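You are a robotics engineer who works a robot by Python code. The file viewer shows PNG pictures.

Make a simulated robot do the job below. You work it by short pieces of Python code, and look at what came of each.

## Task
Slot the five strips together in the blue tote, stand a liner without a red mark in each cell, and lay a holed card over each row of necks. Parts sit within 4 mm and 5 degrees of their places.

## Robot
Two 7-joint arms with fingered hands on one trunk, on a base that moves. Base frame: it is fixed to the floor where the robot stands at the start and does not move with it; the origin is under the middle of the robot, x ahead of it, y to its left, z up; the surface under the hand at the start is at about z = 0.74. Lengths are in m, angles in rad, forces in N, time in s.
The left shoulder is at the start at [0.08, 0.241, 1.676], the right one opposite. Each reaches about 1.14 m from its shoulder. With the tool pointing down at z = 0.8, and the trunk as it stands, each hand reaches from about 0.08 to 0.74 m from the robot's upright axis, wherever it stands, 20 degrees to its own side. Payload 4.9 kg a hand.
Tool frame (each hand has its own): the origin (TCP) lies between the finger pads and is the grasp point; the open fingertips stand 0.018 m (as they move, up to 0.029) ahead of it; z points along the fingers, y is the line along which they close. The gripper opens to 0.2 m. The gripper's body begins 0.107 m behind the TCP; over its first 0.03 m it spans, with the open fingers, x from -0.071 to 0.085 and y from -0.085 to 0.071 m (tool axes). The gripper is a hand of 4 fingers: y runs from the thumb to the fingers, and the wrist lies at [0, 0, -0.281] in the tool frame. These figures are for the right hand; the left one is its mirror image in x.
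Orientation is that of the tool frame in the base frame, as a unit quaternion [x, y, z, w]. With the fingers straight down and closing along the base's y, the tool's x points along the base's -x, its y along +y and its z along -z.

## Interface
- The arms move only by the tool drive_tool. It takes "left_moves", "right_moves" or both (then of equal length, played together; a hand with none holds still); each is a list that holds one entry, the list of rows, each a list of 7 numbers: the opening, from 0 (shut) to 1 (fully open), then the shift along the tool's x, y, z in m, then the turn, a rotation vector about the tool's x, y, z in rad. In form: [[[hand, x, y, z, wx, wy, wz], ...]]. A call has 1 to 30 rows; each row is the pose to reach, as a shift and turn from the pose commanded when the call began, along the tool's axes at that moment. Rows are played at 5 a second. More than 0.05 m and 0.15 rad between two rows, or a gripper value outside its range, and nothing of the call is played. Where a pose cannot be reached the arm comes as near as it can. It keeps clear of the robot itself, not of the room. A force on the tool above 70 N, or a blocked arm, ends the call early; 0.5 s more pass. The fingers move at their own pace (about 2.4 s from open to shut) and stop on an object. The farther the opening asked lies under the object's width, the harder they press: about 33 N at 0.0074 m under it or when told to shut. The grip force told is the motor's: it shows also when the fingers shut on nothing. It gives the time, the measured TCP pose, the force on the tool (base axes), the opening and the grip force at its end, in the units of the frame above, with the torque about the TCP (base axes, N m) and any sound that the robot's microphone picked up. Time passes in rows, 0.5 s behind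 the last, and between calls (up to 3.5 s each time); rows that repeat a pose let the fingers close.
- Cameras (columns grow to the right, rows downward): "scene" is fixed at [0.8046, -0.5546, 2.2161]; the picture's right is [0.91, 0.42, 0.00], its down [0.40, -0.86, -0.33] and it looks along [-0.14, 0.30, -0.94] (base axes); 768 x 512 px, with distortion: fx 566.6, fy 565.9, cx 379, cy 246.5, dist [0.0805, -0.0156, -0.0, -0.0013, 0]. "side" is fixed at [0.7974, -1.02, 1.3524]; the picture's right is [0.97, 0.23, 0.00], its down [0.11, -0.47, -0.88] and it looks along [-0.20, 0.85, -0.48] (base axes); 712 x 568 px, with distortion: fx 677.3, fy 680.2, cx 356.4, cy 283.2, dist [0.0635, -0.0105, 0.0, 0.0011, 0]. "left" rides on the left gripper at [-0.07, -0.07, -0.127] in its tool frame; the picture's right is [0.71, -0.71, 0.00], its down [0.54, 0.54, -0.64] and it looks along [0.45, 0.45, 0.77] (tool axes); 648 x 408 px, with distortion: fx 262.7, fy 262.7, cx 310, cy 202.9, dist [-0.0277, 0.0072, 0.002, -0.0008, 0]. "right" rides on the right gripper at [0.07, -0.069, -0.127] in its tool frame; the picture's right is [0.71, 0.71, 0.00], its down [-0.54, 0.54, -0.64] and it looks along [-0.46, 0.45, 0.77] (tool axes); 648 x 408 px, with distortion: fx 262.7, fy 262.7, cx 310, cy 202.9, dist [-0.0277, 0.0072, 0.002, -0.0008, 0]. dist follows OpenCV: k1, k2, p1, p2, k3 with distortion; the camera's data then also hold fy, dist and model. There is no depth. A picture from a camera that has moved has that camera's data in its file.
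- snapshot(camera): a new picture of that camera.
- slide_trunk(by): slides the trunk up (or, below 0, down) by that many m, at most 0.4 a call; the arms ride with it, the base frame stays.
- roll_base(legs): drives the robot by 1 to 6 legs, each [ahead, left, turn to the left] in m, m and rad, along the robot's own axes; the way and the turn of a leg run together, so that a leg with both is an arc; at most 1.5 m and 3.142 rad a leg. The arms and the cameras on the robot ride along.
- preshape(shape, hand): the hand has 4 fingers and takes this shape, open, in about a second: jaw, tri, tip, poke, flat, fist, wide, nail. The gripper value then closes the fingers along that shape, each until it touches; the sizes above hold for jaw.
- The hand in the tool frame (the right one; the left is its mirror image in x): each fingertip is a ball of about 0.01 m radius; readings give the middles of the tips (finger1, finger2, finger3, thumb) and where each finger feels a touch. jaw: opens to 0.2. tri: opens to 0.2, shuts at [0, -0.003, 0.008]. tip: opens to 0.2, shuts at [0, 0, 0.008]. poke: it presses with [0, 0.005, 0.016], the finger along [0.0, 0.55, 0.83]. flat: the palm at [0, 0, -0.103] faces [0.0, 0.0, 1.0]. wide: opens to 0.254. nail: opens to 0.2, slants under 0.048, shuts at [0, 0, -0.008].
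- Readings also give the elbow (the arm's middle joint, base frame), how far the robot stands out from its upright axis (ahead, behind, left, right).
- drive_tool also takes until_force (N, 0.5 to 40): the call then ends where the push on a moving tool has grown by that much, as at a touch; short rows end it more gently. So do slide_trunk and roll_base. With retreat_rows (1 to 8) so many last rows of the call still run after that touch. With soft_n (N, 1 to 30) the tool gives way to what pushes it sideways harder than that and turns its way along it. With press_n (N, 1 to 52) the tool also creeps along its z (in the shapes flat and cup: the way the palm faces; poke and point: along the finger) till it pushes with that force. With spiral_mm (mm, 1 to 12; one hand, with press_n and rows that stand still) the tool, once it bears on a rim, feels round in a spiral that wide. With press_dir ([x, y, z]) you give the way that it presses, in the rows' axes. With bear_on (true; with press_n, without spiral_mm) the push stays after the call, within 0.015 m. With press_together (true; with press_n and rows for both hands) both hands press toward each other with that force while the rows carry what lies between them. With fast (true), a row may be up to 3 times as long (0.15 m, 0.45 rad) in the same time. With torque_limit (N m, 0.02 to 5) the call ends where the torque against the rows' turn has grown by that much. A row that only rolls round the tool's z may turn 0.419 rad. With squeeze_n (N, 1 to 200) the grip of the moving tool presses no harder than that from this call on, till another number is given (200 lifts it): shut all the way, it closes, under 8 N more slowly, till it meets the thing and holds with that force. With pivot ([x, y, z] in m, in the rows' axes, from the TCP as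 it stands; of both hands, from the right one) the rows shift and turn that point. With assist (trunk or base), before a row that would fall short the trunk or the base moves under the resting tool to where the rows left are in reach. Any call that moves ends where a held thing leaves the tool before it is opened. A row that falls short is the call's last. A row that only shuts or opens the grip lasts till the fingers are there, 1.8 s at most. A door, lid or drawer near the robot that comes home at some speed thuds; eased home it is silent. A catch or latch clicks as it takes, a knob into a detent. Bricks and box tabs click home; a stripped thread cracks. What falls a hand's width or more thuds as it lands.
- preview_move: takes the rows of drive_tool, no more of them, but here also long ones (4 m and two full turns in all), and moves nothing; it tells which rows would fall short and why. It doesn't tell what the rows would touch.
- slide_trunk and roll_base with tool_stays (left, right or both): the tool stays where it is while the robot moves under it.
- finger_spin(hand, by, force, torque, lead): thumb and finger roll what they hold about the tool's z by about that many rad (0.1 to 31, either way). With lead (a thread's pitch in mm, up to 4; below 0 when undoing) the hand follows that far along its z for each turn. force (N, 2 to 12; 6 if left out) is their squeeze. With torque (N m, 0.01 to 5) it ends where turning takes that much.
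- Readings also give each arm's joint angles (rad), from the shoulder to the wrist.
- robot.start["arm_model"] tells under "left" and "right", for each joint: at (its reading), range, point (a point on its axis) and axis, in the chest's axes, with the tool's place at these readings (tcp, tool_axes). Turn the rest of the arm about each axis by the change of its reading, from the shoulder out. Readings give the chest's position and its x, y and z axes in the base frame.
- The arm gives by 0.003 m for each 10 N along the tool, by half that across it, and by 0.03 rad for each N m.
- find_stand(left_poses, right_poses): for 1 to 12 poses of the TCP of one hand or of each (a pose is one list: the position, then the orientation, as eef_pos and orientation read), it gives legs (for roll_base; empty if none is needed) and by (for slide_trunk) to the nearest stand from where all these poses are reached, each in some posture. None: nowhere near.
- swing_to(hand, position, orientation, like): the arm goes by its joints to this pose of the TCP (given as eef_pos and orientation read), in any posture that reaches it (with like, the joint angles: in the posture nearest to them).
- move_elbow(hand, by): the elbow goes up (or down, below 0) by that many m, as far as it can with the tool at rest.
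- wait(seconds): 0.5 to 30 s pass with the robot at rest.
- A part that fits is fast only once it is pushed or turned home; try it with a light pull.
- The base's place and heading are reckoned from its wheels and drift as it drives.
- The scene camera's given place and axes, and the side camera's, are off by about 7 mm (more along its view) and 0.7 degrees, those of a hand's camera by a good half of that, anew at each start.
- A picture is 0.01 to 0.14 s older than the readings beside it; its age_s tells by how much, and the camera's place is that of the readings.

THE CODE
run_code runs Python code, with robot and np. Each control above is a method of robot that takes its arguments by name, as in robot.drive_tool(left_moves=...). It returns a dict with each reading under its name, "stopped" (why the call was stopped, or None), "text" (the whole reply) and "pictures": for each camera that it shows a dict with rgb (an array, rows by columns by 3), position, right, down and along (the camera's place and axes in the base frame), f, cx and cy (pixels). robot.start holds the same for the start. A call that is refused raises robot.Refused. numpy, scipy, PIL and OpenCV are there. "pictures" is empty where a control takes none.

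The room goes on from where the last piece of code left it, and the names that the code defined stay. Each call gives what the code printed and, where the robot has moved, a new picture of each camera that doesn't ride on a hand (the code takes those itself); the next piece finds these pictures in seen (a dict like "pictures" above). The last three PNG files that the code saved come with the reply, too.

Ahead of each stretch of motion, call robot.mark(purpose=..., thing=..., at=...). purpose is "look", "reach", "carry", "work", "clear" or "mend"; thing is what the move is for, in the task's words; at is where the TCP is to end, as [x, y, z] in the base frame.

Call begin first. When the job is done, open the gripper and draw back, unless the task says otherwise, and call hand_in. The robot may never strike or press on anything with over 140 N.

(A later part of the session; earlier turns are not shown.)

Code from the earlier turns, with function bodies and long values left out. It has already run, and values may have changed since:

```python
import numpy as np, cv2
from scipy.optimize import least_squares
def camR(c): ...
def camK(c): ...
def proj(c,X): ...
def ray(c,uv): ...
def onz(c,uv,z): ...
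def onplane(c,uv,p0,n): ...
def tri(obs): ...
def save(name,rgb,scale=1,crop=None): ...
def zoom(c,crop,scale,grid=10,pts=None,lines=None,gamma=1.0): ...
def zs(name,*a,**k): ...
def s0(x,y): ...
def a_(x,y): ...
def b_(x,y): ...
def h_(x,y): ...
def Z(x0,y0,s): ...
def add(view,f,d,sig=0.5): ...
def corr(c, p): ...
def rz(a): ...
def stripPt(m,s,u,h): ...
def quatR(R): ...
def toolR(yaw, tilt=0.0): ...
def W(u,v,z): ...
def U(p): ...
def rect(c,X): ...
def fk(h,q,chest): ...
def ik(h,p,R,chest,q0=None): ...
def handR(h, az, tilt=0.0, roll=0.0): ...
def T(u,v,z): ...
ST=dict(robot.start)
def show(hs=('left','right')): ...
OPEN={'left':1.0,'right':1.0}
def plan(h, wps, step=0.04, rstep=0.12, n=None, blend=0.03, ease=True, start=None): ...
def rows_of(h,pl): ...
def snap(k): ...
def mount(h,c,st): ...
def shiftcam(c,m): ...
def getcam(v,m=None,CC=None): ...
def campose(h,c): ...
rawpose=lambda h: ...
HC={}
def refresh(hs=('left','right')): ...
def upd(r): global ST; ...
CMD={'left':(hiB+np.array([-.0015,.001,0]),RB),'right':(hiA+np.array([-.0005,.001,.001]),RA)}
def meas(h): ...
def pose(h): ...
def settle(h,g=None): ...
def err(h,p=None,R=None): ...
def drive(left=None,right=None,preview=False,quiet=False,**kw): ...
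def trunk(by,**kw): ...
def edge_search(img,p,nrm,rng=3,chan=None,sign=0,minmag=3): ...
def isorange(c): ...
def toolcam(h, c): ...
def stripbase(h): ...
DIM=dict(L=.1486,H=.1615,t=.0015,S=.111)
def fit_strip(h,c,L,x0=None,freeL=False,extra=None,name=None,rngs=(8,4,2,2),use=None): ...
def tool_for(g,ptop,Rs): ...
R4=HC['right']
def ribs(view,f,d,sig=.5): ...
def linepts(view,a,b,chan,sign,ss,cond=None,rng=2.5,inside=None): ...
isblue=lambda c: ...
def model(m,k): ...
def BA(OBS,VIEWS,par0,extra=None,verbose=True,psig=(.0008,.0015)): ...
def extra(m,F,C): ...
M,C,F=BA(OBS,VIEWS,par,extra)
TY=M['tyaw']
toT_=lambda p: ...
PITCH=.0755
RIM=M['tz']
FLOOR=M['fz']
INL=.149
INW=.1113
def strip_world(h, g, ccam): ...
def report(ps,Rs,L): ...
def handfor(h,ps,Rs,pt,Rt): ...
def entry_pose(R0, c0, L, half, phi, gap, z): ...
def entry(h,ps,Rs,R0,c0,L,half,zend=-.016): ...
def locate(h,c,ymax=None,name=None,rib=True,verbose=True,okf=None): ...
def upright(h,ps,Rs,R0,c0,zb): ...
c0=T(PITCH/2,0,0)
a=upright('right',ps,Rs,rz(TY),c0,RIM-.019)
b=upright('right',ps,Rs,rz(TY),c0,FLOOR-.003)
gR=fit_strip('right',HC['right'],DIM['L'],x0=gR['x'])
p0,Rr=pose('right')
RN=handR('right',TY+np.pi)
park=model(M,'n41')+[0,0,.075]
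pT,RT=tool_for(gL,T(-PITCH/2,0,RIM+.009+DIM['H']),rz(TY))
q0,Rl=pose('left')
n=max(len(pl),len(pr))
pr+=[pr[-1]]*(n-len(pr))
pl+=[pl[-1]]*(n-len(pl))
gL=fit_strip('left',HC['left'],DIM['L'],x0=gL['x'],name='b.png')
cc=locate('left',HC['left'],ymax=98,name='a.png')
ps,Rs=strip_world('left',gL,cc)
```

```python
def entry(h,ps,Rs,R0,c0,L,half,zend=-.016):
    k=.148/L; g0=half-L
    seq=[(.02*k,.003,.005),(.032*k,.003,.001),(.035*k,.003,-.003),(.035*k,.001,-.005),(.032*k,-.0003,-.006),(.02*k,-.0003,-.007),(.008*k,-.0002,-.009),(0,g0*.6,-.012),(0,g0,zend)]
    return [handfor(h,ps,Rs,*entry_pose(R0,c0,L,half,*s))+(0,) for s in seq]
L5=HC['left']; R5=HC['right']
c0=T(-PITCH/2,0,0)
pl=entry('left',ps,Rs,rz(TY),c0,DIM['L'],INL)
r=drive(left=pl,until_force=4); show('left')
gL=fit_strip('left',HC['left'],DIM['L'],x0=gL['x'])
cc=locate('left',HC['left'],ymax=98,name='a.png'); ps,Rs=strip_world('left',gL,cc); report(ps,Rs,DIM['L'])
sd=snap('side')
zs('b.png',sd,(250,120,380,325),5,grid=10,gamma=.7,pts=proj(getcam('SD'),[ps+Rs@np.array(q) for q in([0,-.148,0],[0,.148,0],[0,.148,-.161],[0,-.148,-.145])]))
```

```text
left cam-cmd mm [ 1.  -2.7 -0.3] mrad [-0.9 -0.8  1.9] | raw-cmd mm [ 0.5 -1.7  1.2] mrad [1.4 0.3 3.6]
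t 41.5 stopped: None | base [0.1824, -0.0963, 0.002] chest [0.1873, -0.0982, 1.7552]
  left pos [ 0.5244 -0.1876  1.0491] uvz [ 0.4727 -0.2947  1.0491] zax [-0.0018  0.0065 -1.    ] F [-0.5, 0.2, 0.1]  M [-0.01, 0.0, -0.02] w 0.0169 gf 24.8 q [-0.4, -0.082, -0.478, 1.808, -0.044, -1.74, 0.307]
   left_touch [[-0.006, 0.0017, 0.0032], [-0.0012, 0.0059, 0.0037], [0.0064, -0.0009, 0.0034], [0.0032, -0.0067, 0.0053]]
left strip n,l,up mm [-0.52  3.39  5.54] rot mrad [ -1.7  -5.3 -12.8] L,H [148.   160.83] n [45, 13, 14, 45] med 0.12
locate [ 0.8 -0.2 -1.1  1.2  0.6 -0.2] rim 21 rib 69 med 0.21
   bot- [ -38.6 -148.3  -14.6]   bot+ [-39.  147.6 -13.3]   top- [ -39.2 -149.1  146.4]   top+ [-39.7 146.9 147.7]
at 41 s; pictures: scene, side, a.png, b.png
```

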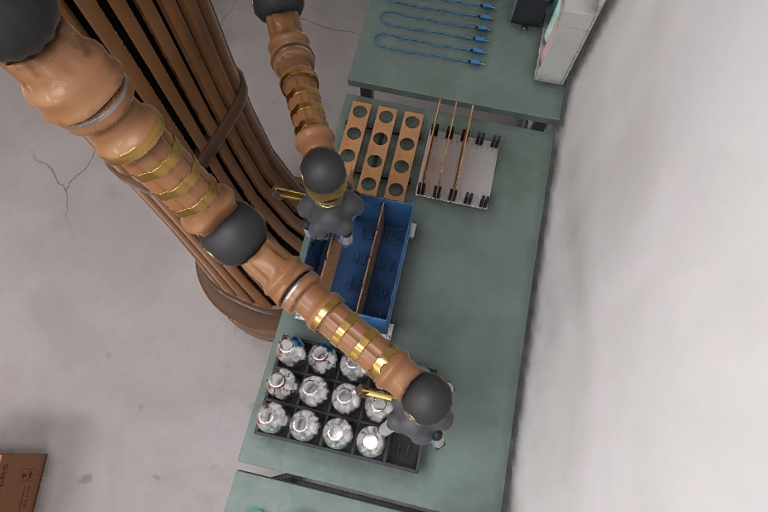

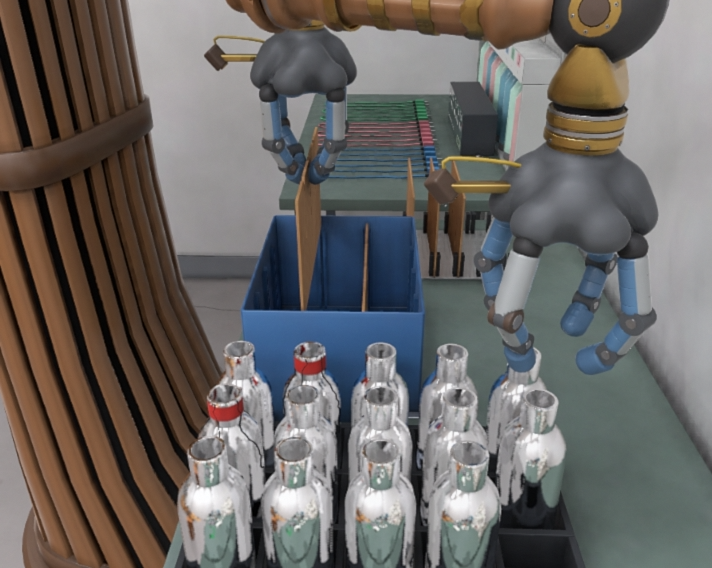

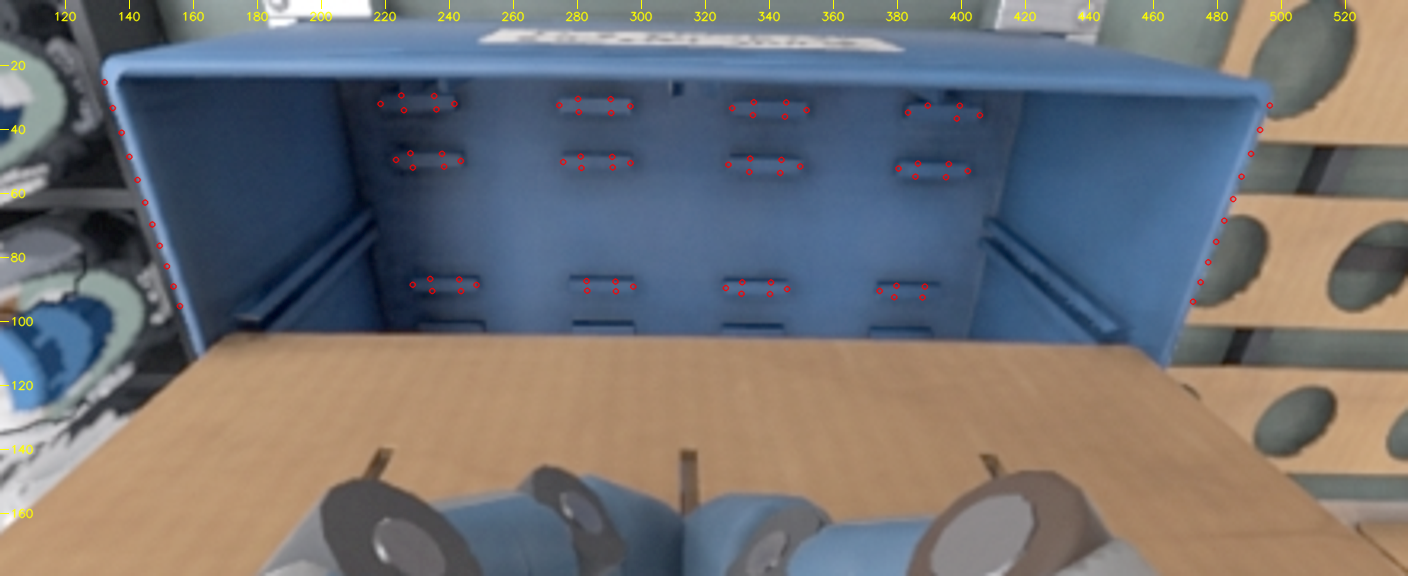

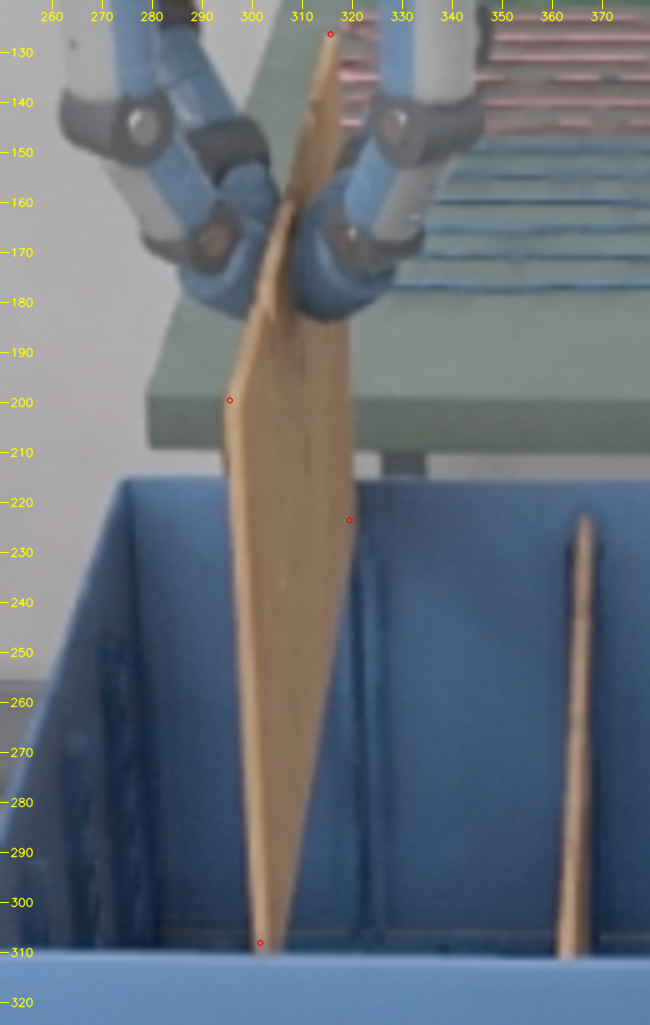

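```python
a=upright('left',ps,Rs,rz(TY),c0+W(-.0004,0,0),RIM-.019); b=upright('left',ps,Rs,rz(TY),c0+W(-.0004,0,0),FLOOR-.003)
pl=[a+(0,)]+[(a[0]+(b[0]-a[0])*f,a[1],0) for f in np.linspace(0,1,16)[1:]]
robot.mark(purpose='carry',thing='second long strip',at=list(map(float,b[0])))
r=drive(left=pl,until_force=6); show('left'); print(b[0])
zs('a.png',HC['left'],(0,0,648,260),2.2,grid=20,gamma=.7)
```

```text
left cam-cmd mm [ 1.1 -2.   3.3] mrad [-3.8  0.9  2.8] | raw-cmd mm [-0.2 -1.9  4.3] mrad [-4.2  0.1  2.6]
t 48.7 stopped: stopped in row 16 (left hand): the force on the tool changed by as much as was asked; the commanded pose now lies on the row's line, as far along as the tool got | base [0.1824, -0.0962, 0.002] chest [0.1872, -0.0977, 1.7552]
  left pos [ 0.5259 -0.1883  0.8928] uvz [ 0.474  -0.2957  0.8928] zax [-0.0058 -0.0026 -1.    ] F [0.9, 2.7, 2.8]  M [0.04, 0.0, 0.02] w 0.0172 gf 25.0 q [-0.401, -0.031, -0.482, 1.377, -0.01, -1.349, 0.325]
   left_touch [[-0.0061, 0.0012, 0.004], [-0.0009, 0.0059, 0.0046], [0.0066, -0.0006, 0.0039], [0.0015, -0.0072, 0.0042]]
[ 0.5255 -0.1864  0.889 ]
at 49 s; pictures: scene, side, a.png
```

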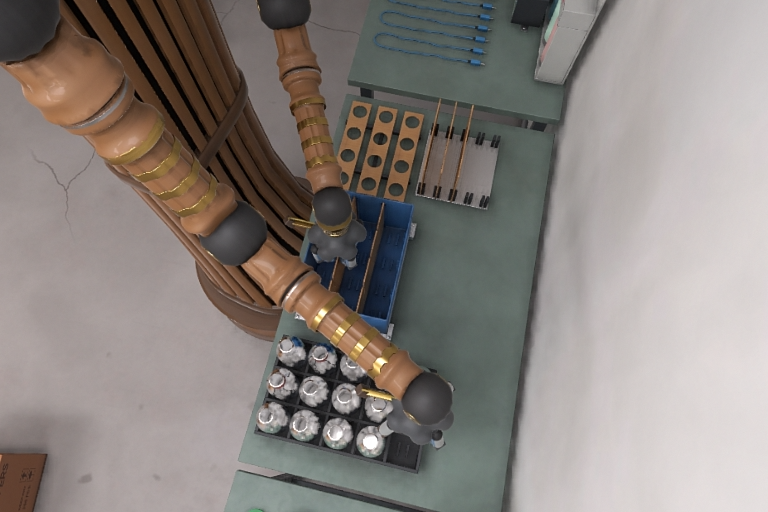

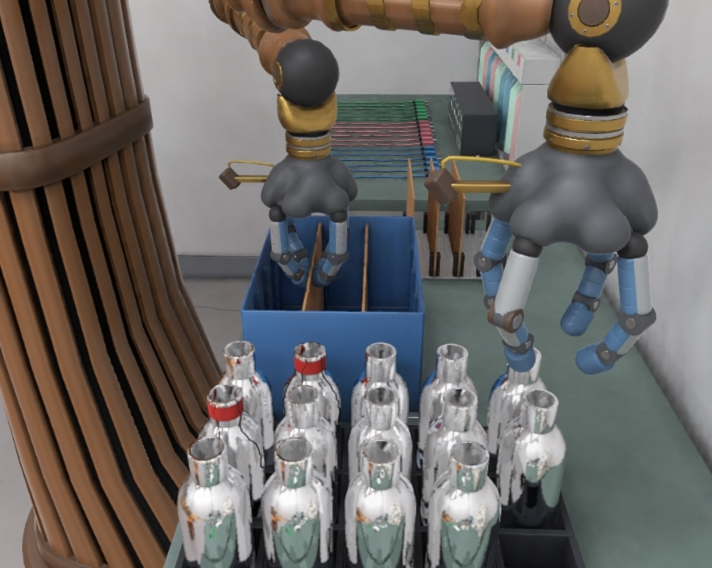

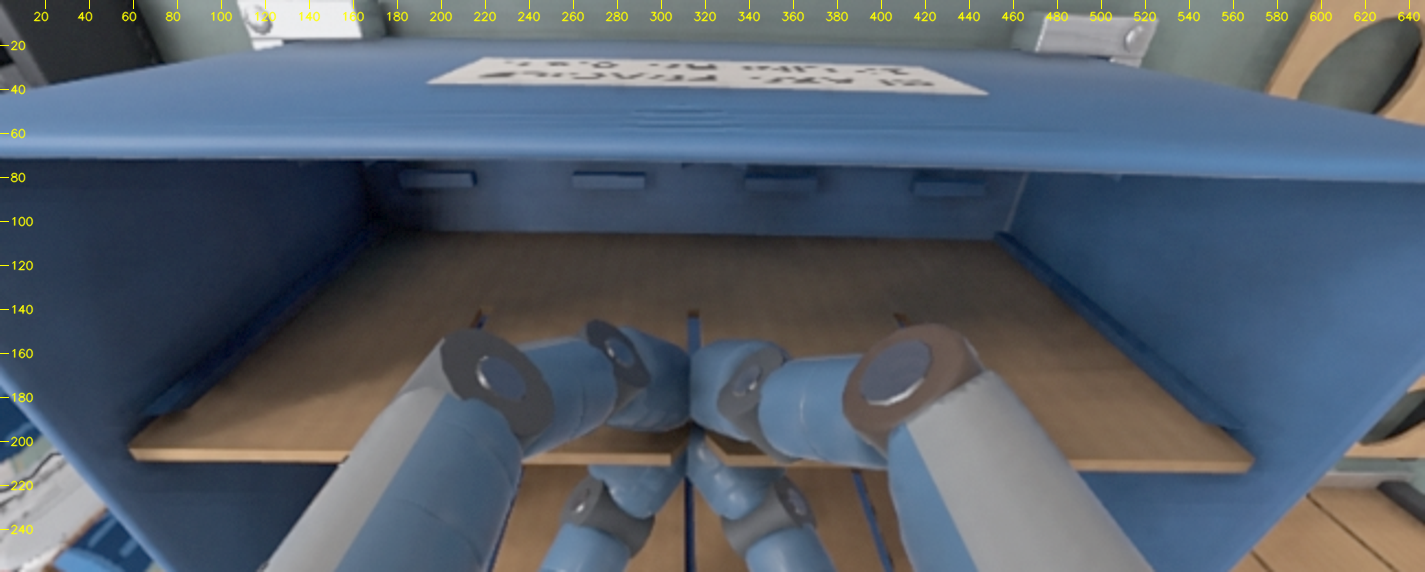

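```python
CMD['left']=(CMD['left'][0],b[1])
p0,Rl=pose('left'); LN_=handR('left',TY+np.pi)
SU=[.6315,.6763,.7212]; SV=.078; SZ=.905
pre=W(SU[0],SV,SZ+.045)
pl=[(p0,Rl,.12),(p0+[0,0,.003],Rl,.17)]; OPEN['left']=.17
pl+=plan('left',[(p0+[0,0,.075],LN_,.17),(pre+[0,0,.018]+W(0,-.03,0),LN_,.17),(pre,LN_,.17)],start=(p0+[0,0,.003],Rl),step=.04,blend=.03)
print(len(pl),np.round([a[0][2] for a in pl],3))
robot.mark(purpose='clear',thing='second long strip',at=list(map(float,p0+[0,0,.07])))
r=drive(left=pl[:5],quiet=True)
robot.mark(purpose='reach',thing='first short strip',at=list(map(float,pre)))
r=drive(left=pl[5:]); show('left')
L6=HC['left']
zs('a.png',L6,(0,0,648,300),2.2,grid=20,gamma=.8)
```

```text
16 [0.893 0.896 0.913 0.946 0.966 0.968 0.968 0.968 0.968 0.968 0.968 0.968 0.968 0.966 0.957 0.95 ]
left cam-cmd mm [-2.6 -0.5 -2.1] mrad [-0.7 -1.9  6.4] | raw-cmd mm [-2.3  0.8 -0.2] mrad [0. 0. 4.]
t 54.2 stopped: None | base [0.1824, -0.0963, 0.002] chest [0.1868, -0.0962, 1.7537]
  left pos [0.6005 0.2103 0.95  ] uvz [0.6315 0.078  0.95  ] zax [ 0.  0. -1.] F [-0.1, -0.2, -0.3]  M [0.0, -0.01, -0.04] w 0.0335 gf 0.1 q [-0.094, -0.253, 0.215, 1.726, 0.054, -1.475, -0.689]
at 54 s; pictures: scene, side, a.png
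```

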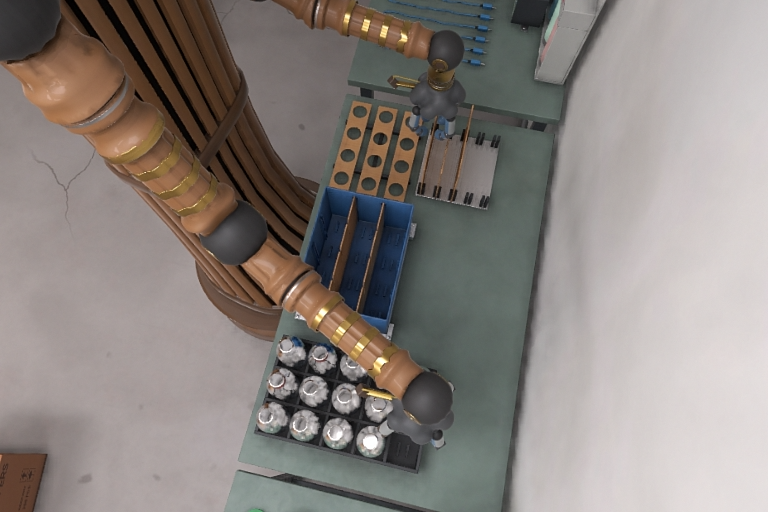

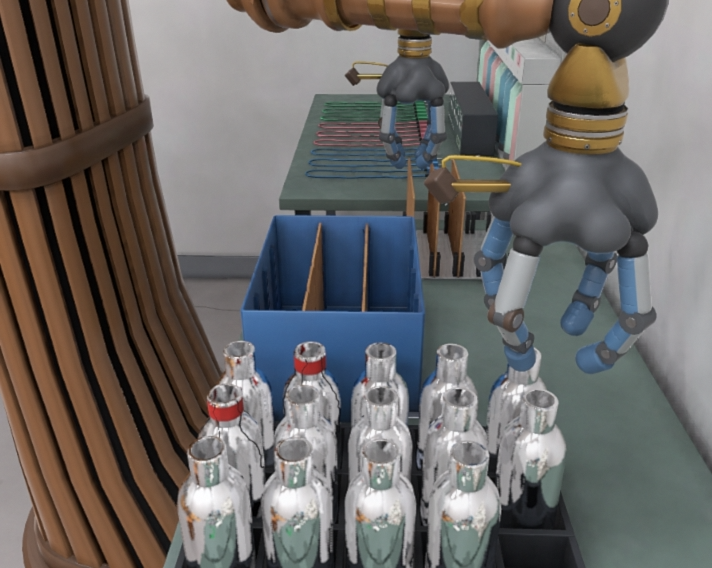

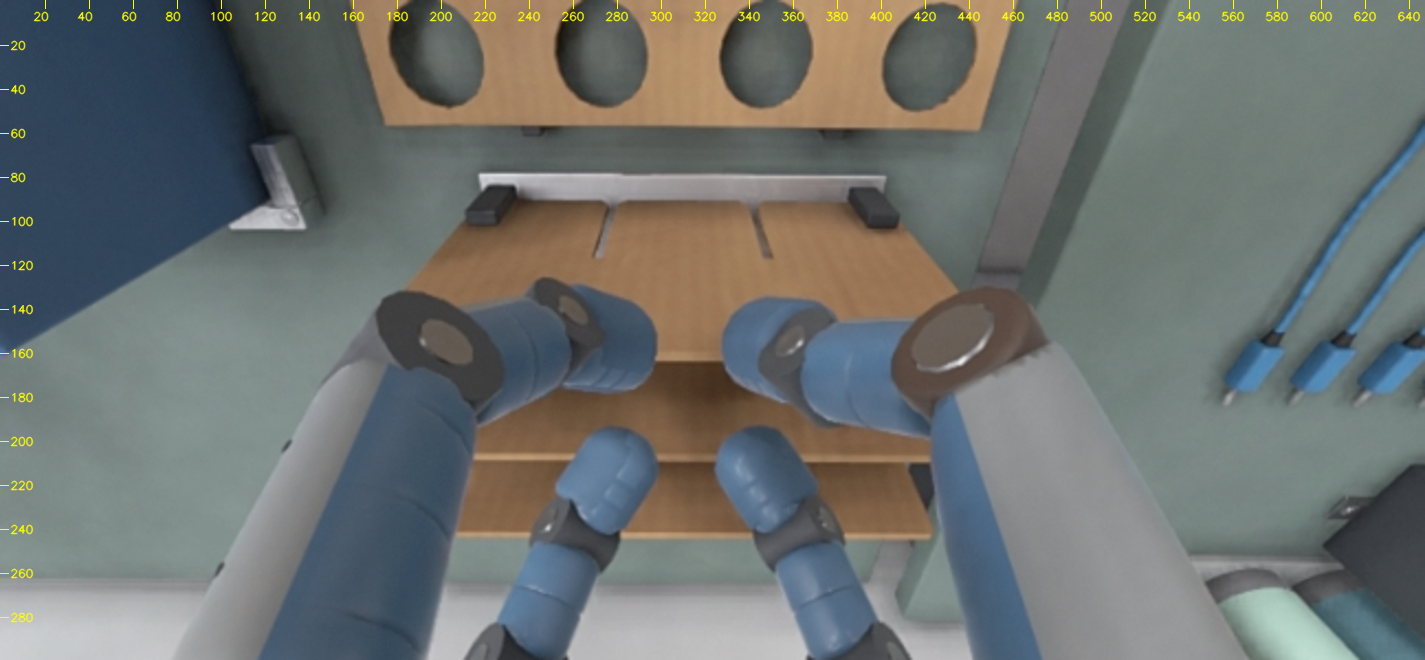

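```python
settle('left',.5)
def camat(h,c,p=None,R=None):
    if p is None: p,R=meas(h)
    t=toolcam(h,c); d=dict(c); d['position']=p+R@t['position']
    for k in('right','down','along'): d[k]=R@t[k]
    return d
f=Z(0,0,2.2)
for cc in(camat('left',L6),camat('left',L6,*CMD['left'])):
    print('tops (back edge)',U(onz(cc,[f(690,361),f(690,461),f(690,537),f(931,539),f(480,459),f(920,464)],.905)))
    print('bottom',U(onz(cc,[f(600,201),f(770,201)],.7435)))
    print('slots',U(onplane(cc,[f(598,258),f(769,258)],W(SU[0]-.002,0,0),W(1,0,0))))
    print('card',U(onz(cc,[f(385,125),f(979,130)],M['cz'])))
```

```text
tops (back edge) [[ 0.6349  0.08    0.905 ]
 [ 0.6805  0.0807  0.905 ]
 [ 0.7255  0.0814  0.905 ]
 [ 0.7264  0.1891  0.905 ]
 [ 0.6799 -0.0015  0.905 ]
 [ 0.6815  0.1718  0.905 ]]
bottom [[0.6318 0.032  0.7435]
 [0.6311 0.1262 0.7435]]
slots [[0.6295 0.0407 0.8295]
 [0.6295 0.1155 0.8282]]
card [[ 0.5912 -0.0694  0.7566]
 [ 0.5911  0.225   0.7566]]
tops (back edge) [[ 0.6364  0.0796  0.905 ]
 [ 0.6822  0.0802  0.905 ]
 [ 0.7272  0.0808  0.905 ]
 [ 0.7286  0.1889  0.905 ]
 [ 0.6813 -0.0022  0.905 ]
 [ 0.6835  0.1716  0.905 ]]
bottom [[0.6329 0.0317 0.7435]
 [0.6325 0.126  0.7435]]
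slots [[0.6295 0.0408 0.8326]
 [0.6295 0.1147 0.8318]]
card [[ 0.592  -0.0698  0.7566]
 [ 0.5928  0.2252  0.7566]]
at 54 s; pictures: none, as the robot has not moved
```

```python
SU=[.633,.678,.723]; SV=.0785; SS=.1103
def grab_short(i):
    g=W(SU[i],SV,.8925)
    pl=plan('left',[(g+[0,0,.03],LN_,.17),(g,LN_,.17)],step=.016,blend=.01)
    robot.mark(purpose='reach',thing=['first','second','third'][i]+' short strip',at=list(map(float,g)))
    r=drive(left=pl,until_force=4)
    if r['stopped']: show('left'); return False
    r=drive(left=[(g,LN_,o) for o in(.11,.05,0,0)],squeeze_n=25,quiet=True); show('left'); print(ST['left_fingertips'])
    return True
if grab_short(0):
    zs('a.png',HC['left'],(0,0,648,300),2.2,grid=20,gamma=.8)
```

```text
left cam-cmd mm [ 0.4 -2.2 -1. ] mrad [-0.7  0.2  0. ] | raw-cmd mm [-0.9 -1.   0.2] mrad [-2.7  0.8 -0.5]
t 58.9 stopped: None | base [0.1824, -0.0963, 0.002] chest [0.187, -0.0961, 1.7537]
  left pos [0.6019 0.2111 0.8925] uvz [0.633  0.0785 0.8925] zax [ 0.  0. -1.] F [-0.3, -0.1, -0.8] [-0.27, -0.13, 0.2] M [0.01, -0.01, 0.08] w 0.0104 gf 25.0 q [-0.096, -0.208, 0.218, 1.545, 0.045, -1.34, -0.702]
   left_touch [[-0.0062, 0.0022, 0.0039], [-0.001, 0.0084, 0.0058], [0.007, -0.0013, 0.0065], [0.0027, -0.0066, 0.006]]
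[[-0.0111, -0.0004, 0.0041], [0.0005, 0.0125, 0.0057], [0.0112, 0.0008, 0.0053], [0.0002, -0.0116, 0.0067]]
at 59 s; pictures: scene, side, a.png
```

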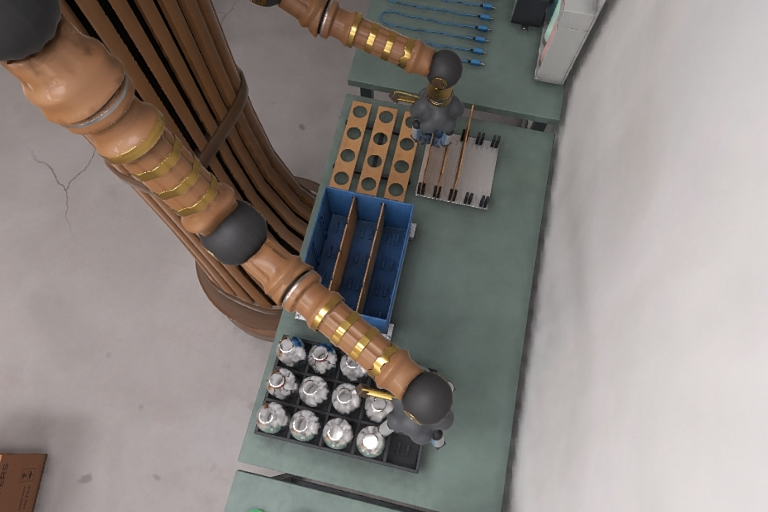

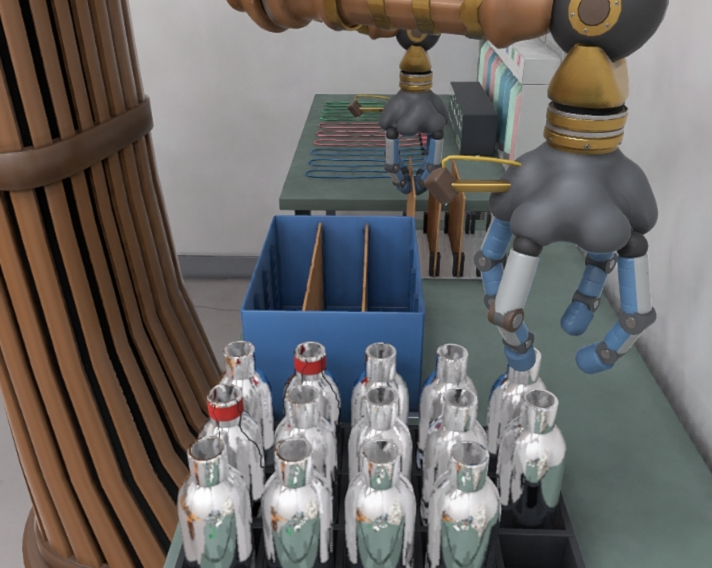

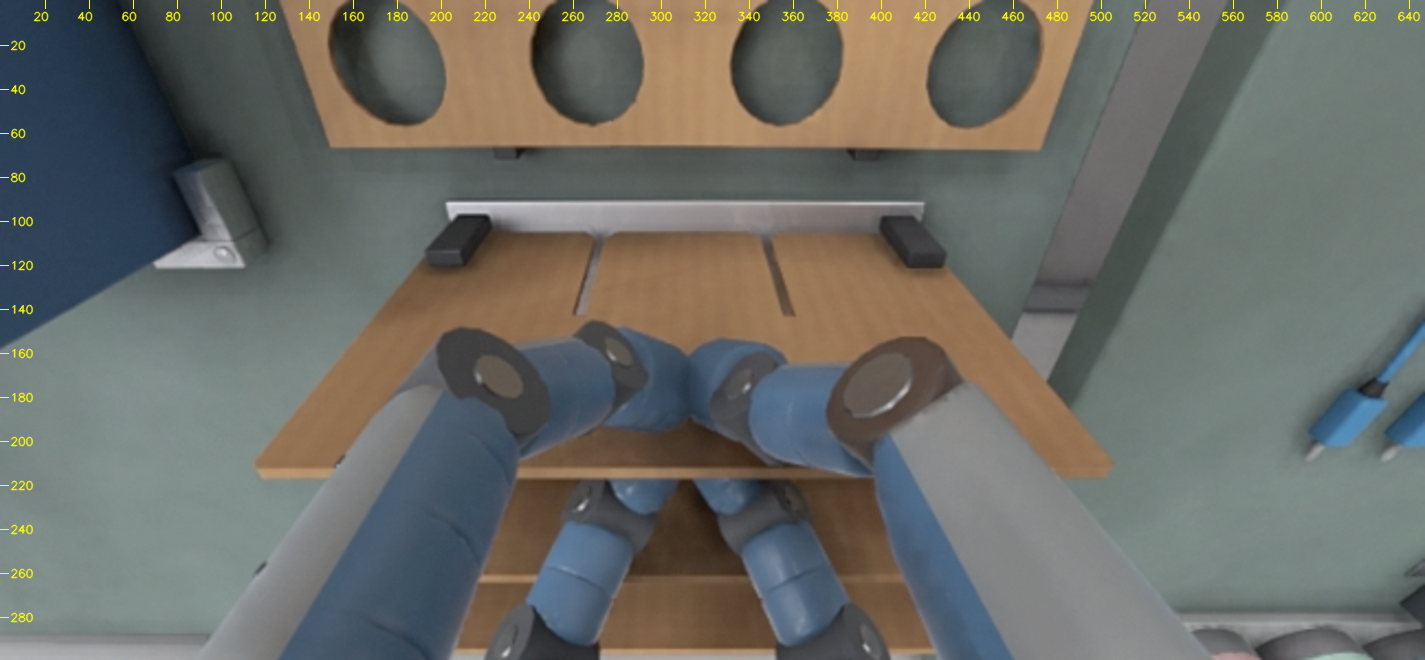

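```python
RS=rz(TY-np.pi/2)
def carry_short(i,vch):
    global gS,ps,Rs
    gS=fit_strip('left',HC['left'],SS,x0=np.r_[0,0,.007,0,0,0,SS,DIM['H']])
    p0,Rl=pose('left')
    pT,RT=tool_for(gS,T(0,vch,RIM+.010+DIM['H']),RS)
    top=np.array([p0[0],p0[1],1.092])
    pl=plan('left',[(top,Rl,0),(np.r_[pT[:2],1.092],RT,0),(pT,RT,0)],step=.036,rstep=.125,blend=.025)
    robot.mark(purpose='carry',thing=['first','second','third'][i]+' short strip',at=list(map(float,pT)))
    t=drive(left=pl,preview=True); print(len(pl),t[:60])
    if not t.startswith('every'): return
    r=drive(left=pl); show('left')
    gS=fit_strip('left',HC['left'],SS,x0=gS['x'],name='b.png')
    cc=locate('left',HC['left'],ymax=98,name='a.png'); ps,Rs=strip_world('left',gS,cc); report(ps,Rs,SS)
carry_short(0,-PITCH)
fit_strip('left',HC['left'],SS,x0=gS['x'],freeL=True)
```

```text
left strip n,l,up mm [ 0.29 -0.2   9.75] rot mrad [-3.6 10.1 -3.8] L,H [110.3  160.99] n [36, 36, 16, 37] med 0.06
21 every row is in reach
left fingertips at the last pose, as n
left cam-cmd mm [-0.8 -1.7  1.3] mrad [ 3.4  2.4 -3.8] | raw-cmd mm [-0.8  0.2  1. ] mrad [ 4.2  2.9 -1.8]
t 63.6 stopped: None | base [0.1824, -0.0963, 0.002] chest [0.1873, -0.0987, 1.7537]
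  left pos [ 0.5776 -0.2508  1.0692] uvz [ 0.5112 -0.3677  1.0692] zax [ 0.0057 -0.0091 -0.9999] F [0.3, -0.9, -0.5]  M [-0.01, 0.01, -0.02] w 0.0111 gf 25.0 q [-0.618, 0.108, -0.314, 1.665, 0.033, -1.758, -1.208]
   left_touch [[-0.0056, 0.0013, 0.005], [0.0005, 0.0059, 0.0056], [0.0072, -0.0008, 0.0061], [0.0023, -0.006, 0.0066]]
left strip n,l,up mm [ 0.57  0.51 10.04] rot mrad [-23.6  28.1 -29.7] L,H [110.3  161.18] n [40, 45, 20, 37] med 0.05
locate [-0.8 -0.3 -0.4  3.5 -0.  -0.6] rim 20 rib 47 med 0.17
   bot- [-114.9  -69.1   13.8]   bot+ [105.5 -75.5   8.9]   top- [-111.4  -73.2  174.8]   top+ [109.  -79.6 169.8]
left strip n,l,up mm [ 0.01  0.47 10.64] rot mrad [-23.5  27.4 -29.6] L,H [109.71 160.58] n [40, 45, 19, 37] med 0.04
at 64 s; pictures: scene, side, b.png, a.png
```

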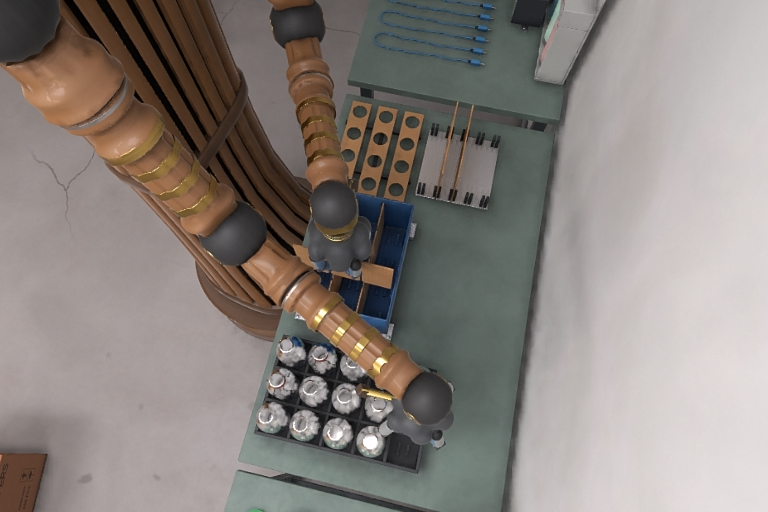

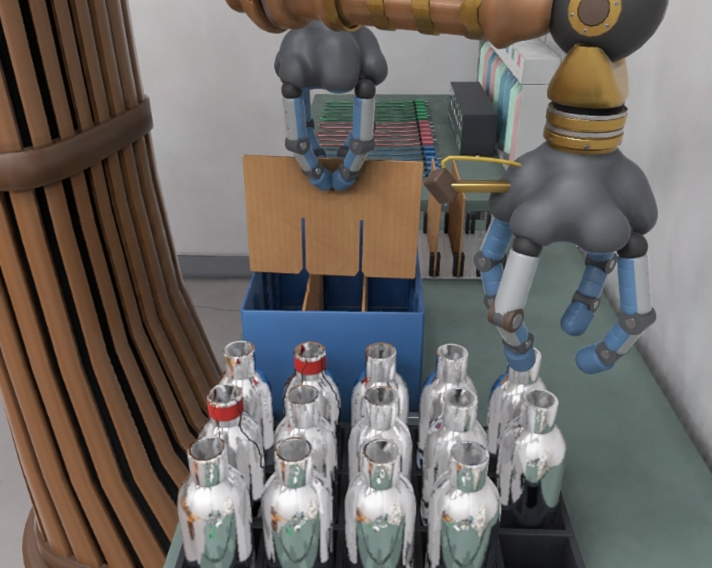

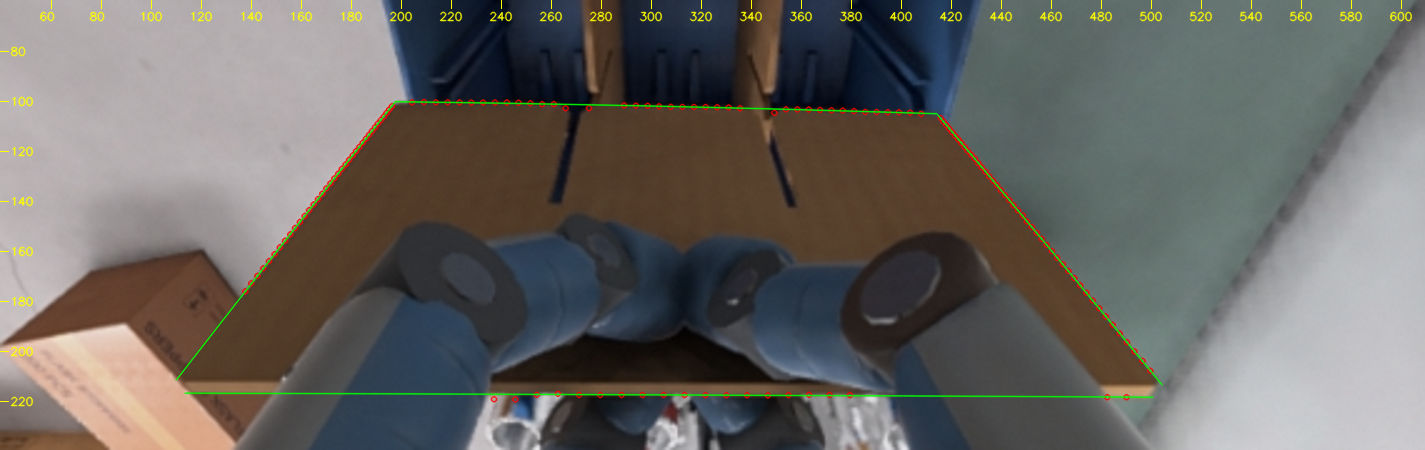

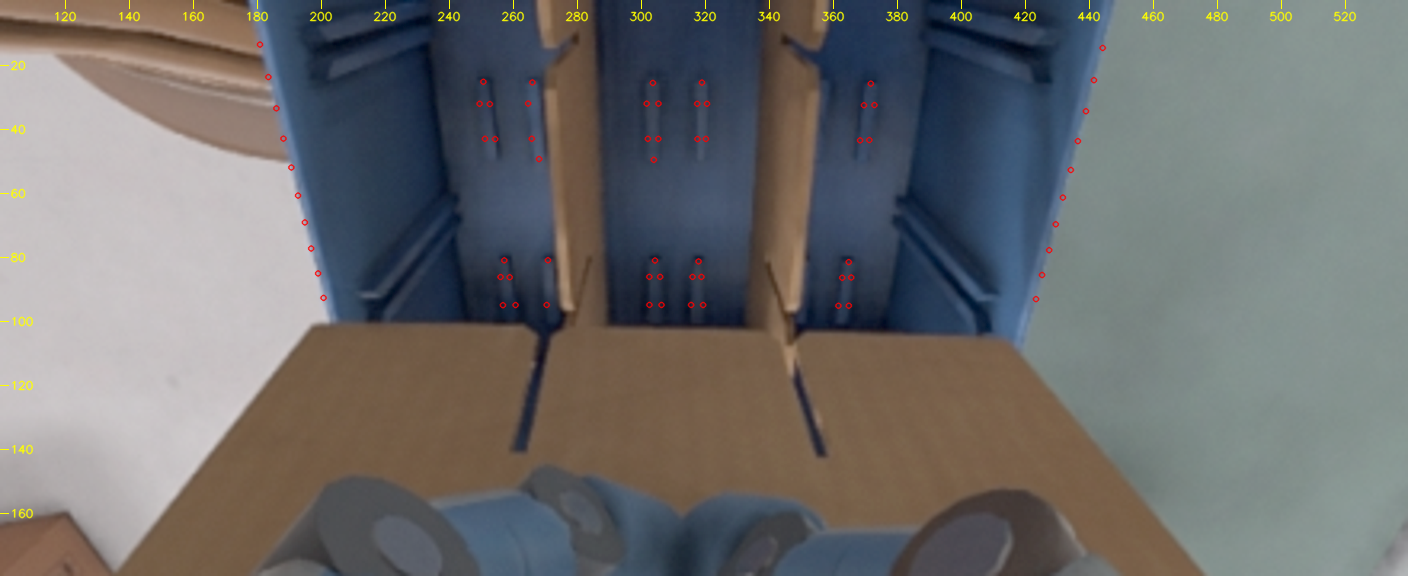

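```python
def entry_s(vch):
    global gS,ps,Rs
    k=.148/SS; g0=INW-SS; c0=T(0,vch,0)
    seq=[(.005*k,.003,.008),(.022*k,.003,.004),(.032*k,.003,.000),(.034*k,.003,-.003),(.034*k,.001,-.005),(.03*k,-.0003,-.006),(.018*k,-.0003,-.007),(.006*k,-.0001,-.008),(0,g0,-.0085)]
    pl=[handfor('left',ps,Rs,*entry_pose(RS,c0,SS,INW,*s))+(0,) for s in seq]
    r=drive(left=pl,until_force=4); show('left')
    gS=fit_strip('left',HC['left'],SS,x0=gS['x'])
    cc=locate('left',HC['left'],ymax=98,name='a.png'); ps,Rs=strip_world('left',gS,cc); report(ps,Rs,SS)
    return r['stopped']
entry_s(-PITCH)
zs('b.png',snap('side'),(230,140,440,325),5,grid=10,gamma=.7,pts=proj(getcam('SD'),[ps+Rs@np.array(q) for q in([.002,-SS,0],[.002,SS,0],[.002,SS,-.161],[.002,-SS,-.161])]))
```

```text
left cam-cmd mm [ 1.7 -2.1 -1.9] mrad [-1.7 -1.3 -0.8] | raw-cmd mm [ 0.9 -0.2 -0.2] mrad [-0.8  1.8 -2.5]
t 66.6 stopped: None | base [0.1824, -0.0963, 0.002] chest [0.1874, -0.099, 1.7537]
  left pos [ 0.5791 -0.25    1.0494] uvz [ 0.5128 -0.3672  1.0494] zax [ 0.0332 -0.0286 -0.999 ] F [0.4, 0.7, -0.5]  M [0.0, 0.0, 0.0] w 0.0111 gf 25.4 q [-0.614, 0.08, -0.312, 1.644, 0.014, -1.672, -1.185]
   left_touch [[-0.0056, 0.0015, 0.0037], [0.0011, 0.0062, 0.0061], [0.0064, -0.0022, 0.0064], [0.0015, -0.0056, 0.0059]]
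left strip n,l,up mm [ 0.5   0.64 10.03] rot mrad [-24.1  26.3 -27.2] L,H [110.3  161.05] n [38, 45, 21, 41] med 0.07
locate [-2.4 -0.3 -2.6  1.8 -0.6  0. ] rim 20 rib 45 med 0.19
   bot- [-109.2  -77.1  -10.2]   bot+ [111.4 -76.1  -9.7]   top- [-109.6  -75.6  150.8]   top+ [111.  -74.6 151.3]
at 67 s; pictures: scene, side, a.png, b.png
```

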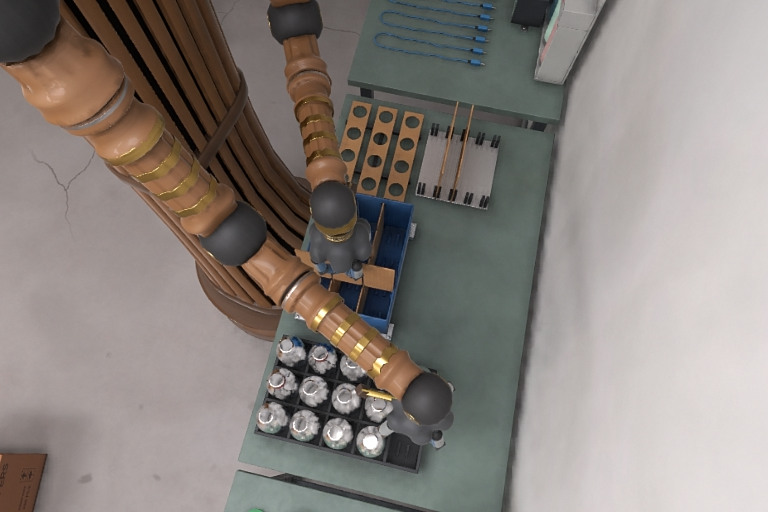

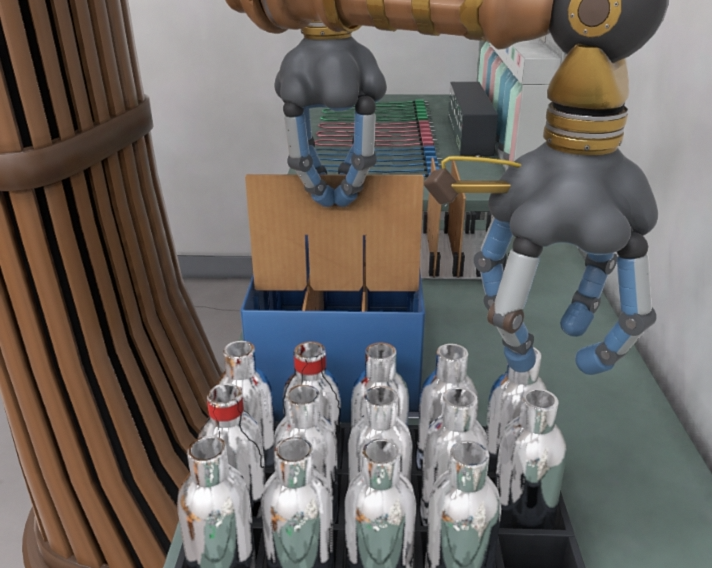

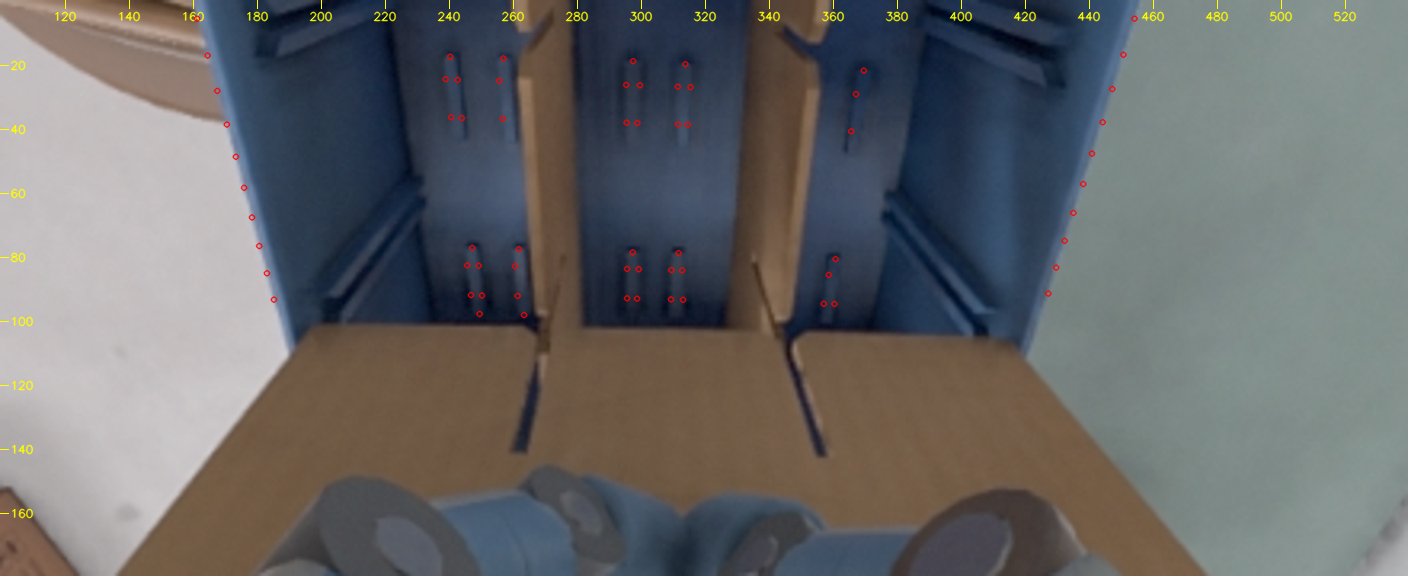

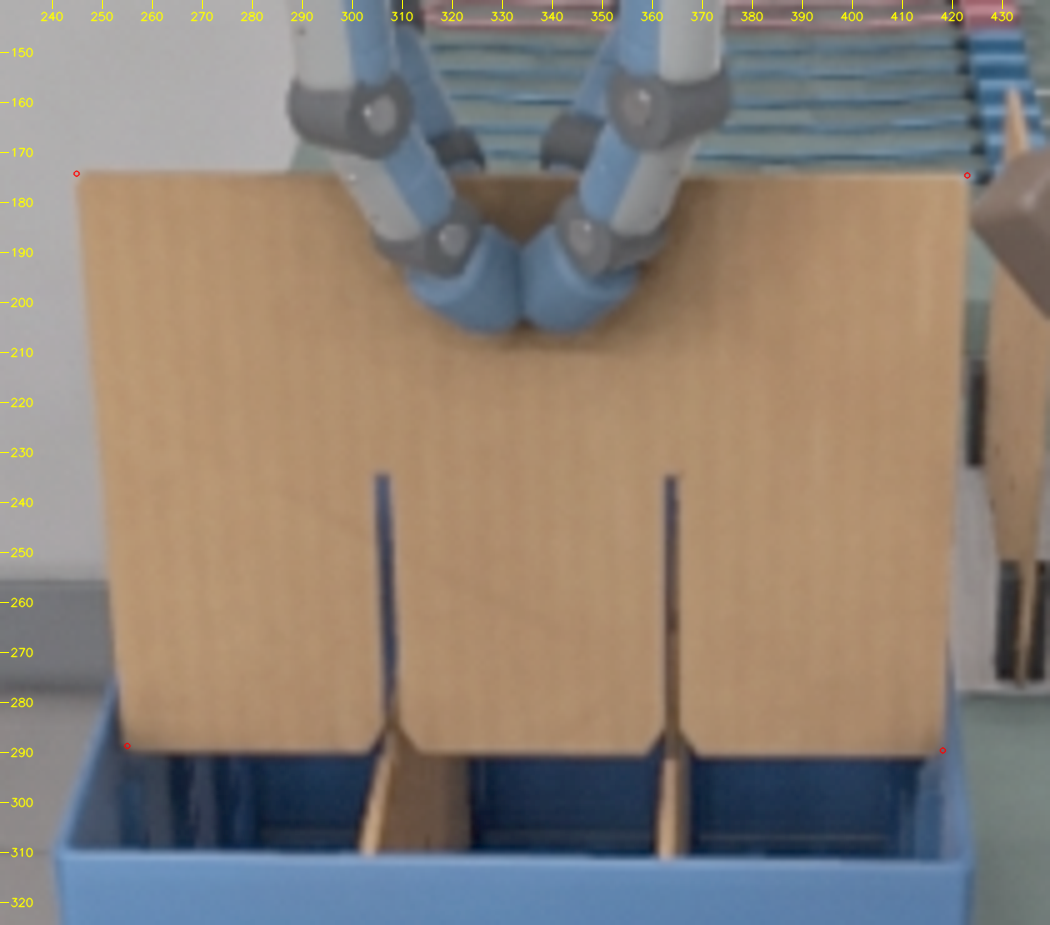

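```python
def sink_s(i,vch,du=.0003):
    c0=T(du,vch,0)
    a=upright('left',ps,Rs,RS,c0,RIM-.014); b=upright('left',ps,Rs,RS,c0,FLOOR-.004)
    pl=[a+(0,)]+[(a[0]+(b[0]-a[0])*f,a[1],0) for f in np.linspace(0,1,17)[1:]]
    robot.mark(purpose='carry',thing=['first','second','third'][i]+' short strip',at=list(map(float,b[0])))
    r=drive(left=pl,until_force=6); show('left'); print('aim',b[0],'left over floor mm',(CMD['left'][0][2]-b[0][2]-.004)*1e3)
    CMD['left']=(np.r_[(CMD['left'][0][:2]+b[0][:2])/2,CMD['left'][0][2]],b[1])
    zs('a.png',HC['left'],(0,0,648,300),2.2,grid=20,gamma=.7)
sink_s(0,-PITCH)
```

```text
left cam-cmd mm [-0.1 -1.3  4.9] mrad [-0.7  3.8 -3. ] | raw-cmd mm [-0.   1.3  6.4] mrad [ 3.   4.6 -1.7]
t 73.9 stopped: stopped in row 17 (left hand): the force on the tool changed by as much as was asked; the commanded pose now lies on the row's line, as far along as the tool got | base [0.1825, -0.0963, 0.002] chest [0.1878, -0.0998, 1.7533]
  left pos [ 0.5787 -0.2503  0.89  ] uvz [ 0.5123 -0.3674  0.89  ] zax [ 0.0248 -0.0197 -0.9995] F [1.3, 1.6, 1.1]  M [0.01, 0.12, -0.15] w 0.0111 gf 24.6 q [-0.628, 0.148, -0.335, 1.175, 0.038, -1.281, -1.168]
   left_touch [[-0.0056, 0.0012, 0.0053], [0.0, 0.0061, 0.0059], [0.0072, -0.0016, 0.006], [0.0018, -0.0062, 0.0063]]
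aim [ 0.5787 -0.2503  0.8843] left over floor mm 1.646843173579219
at 74 s; pictures: scene, side, a.png
```

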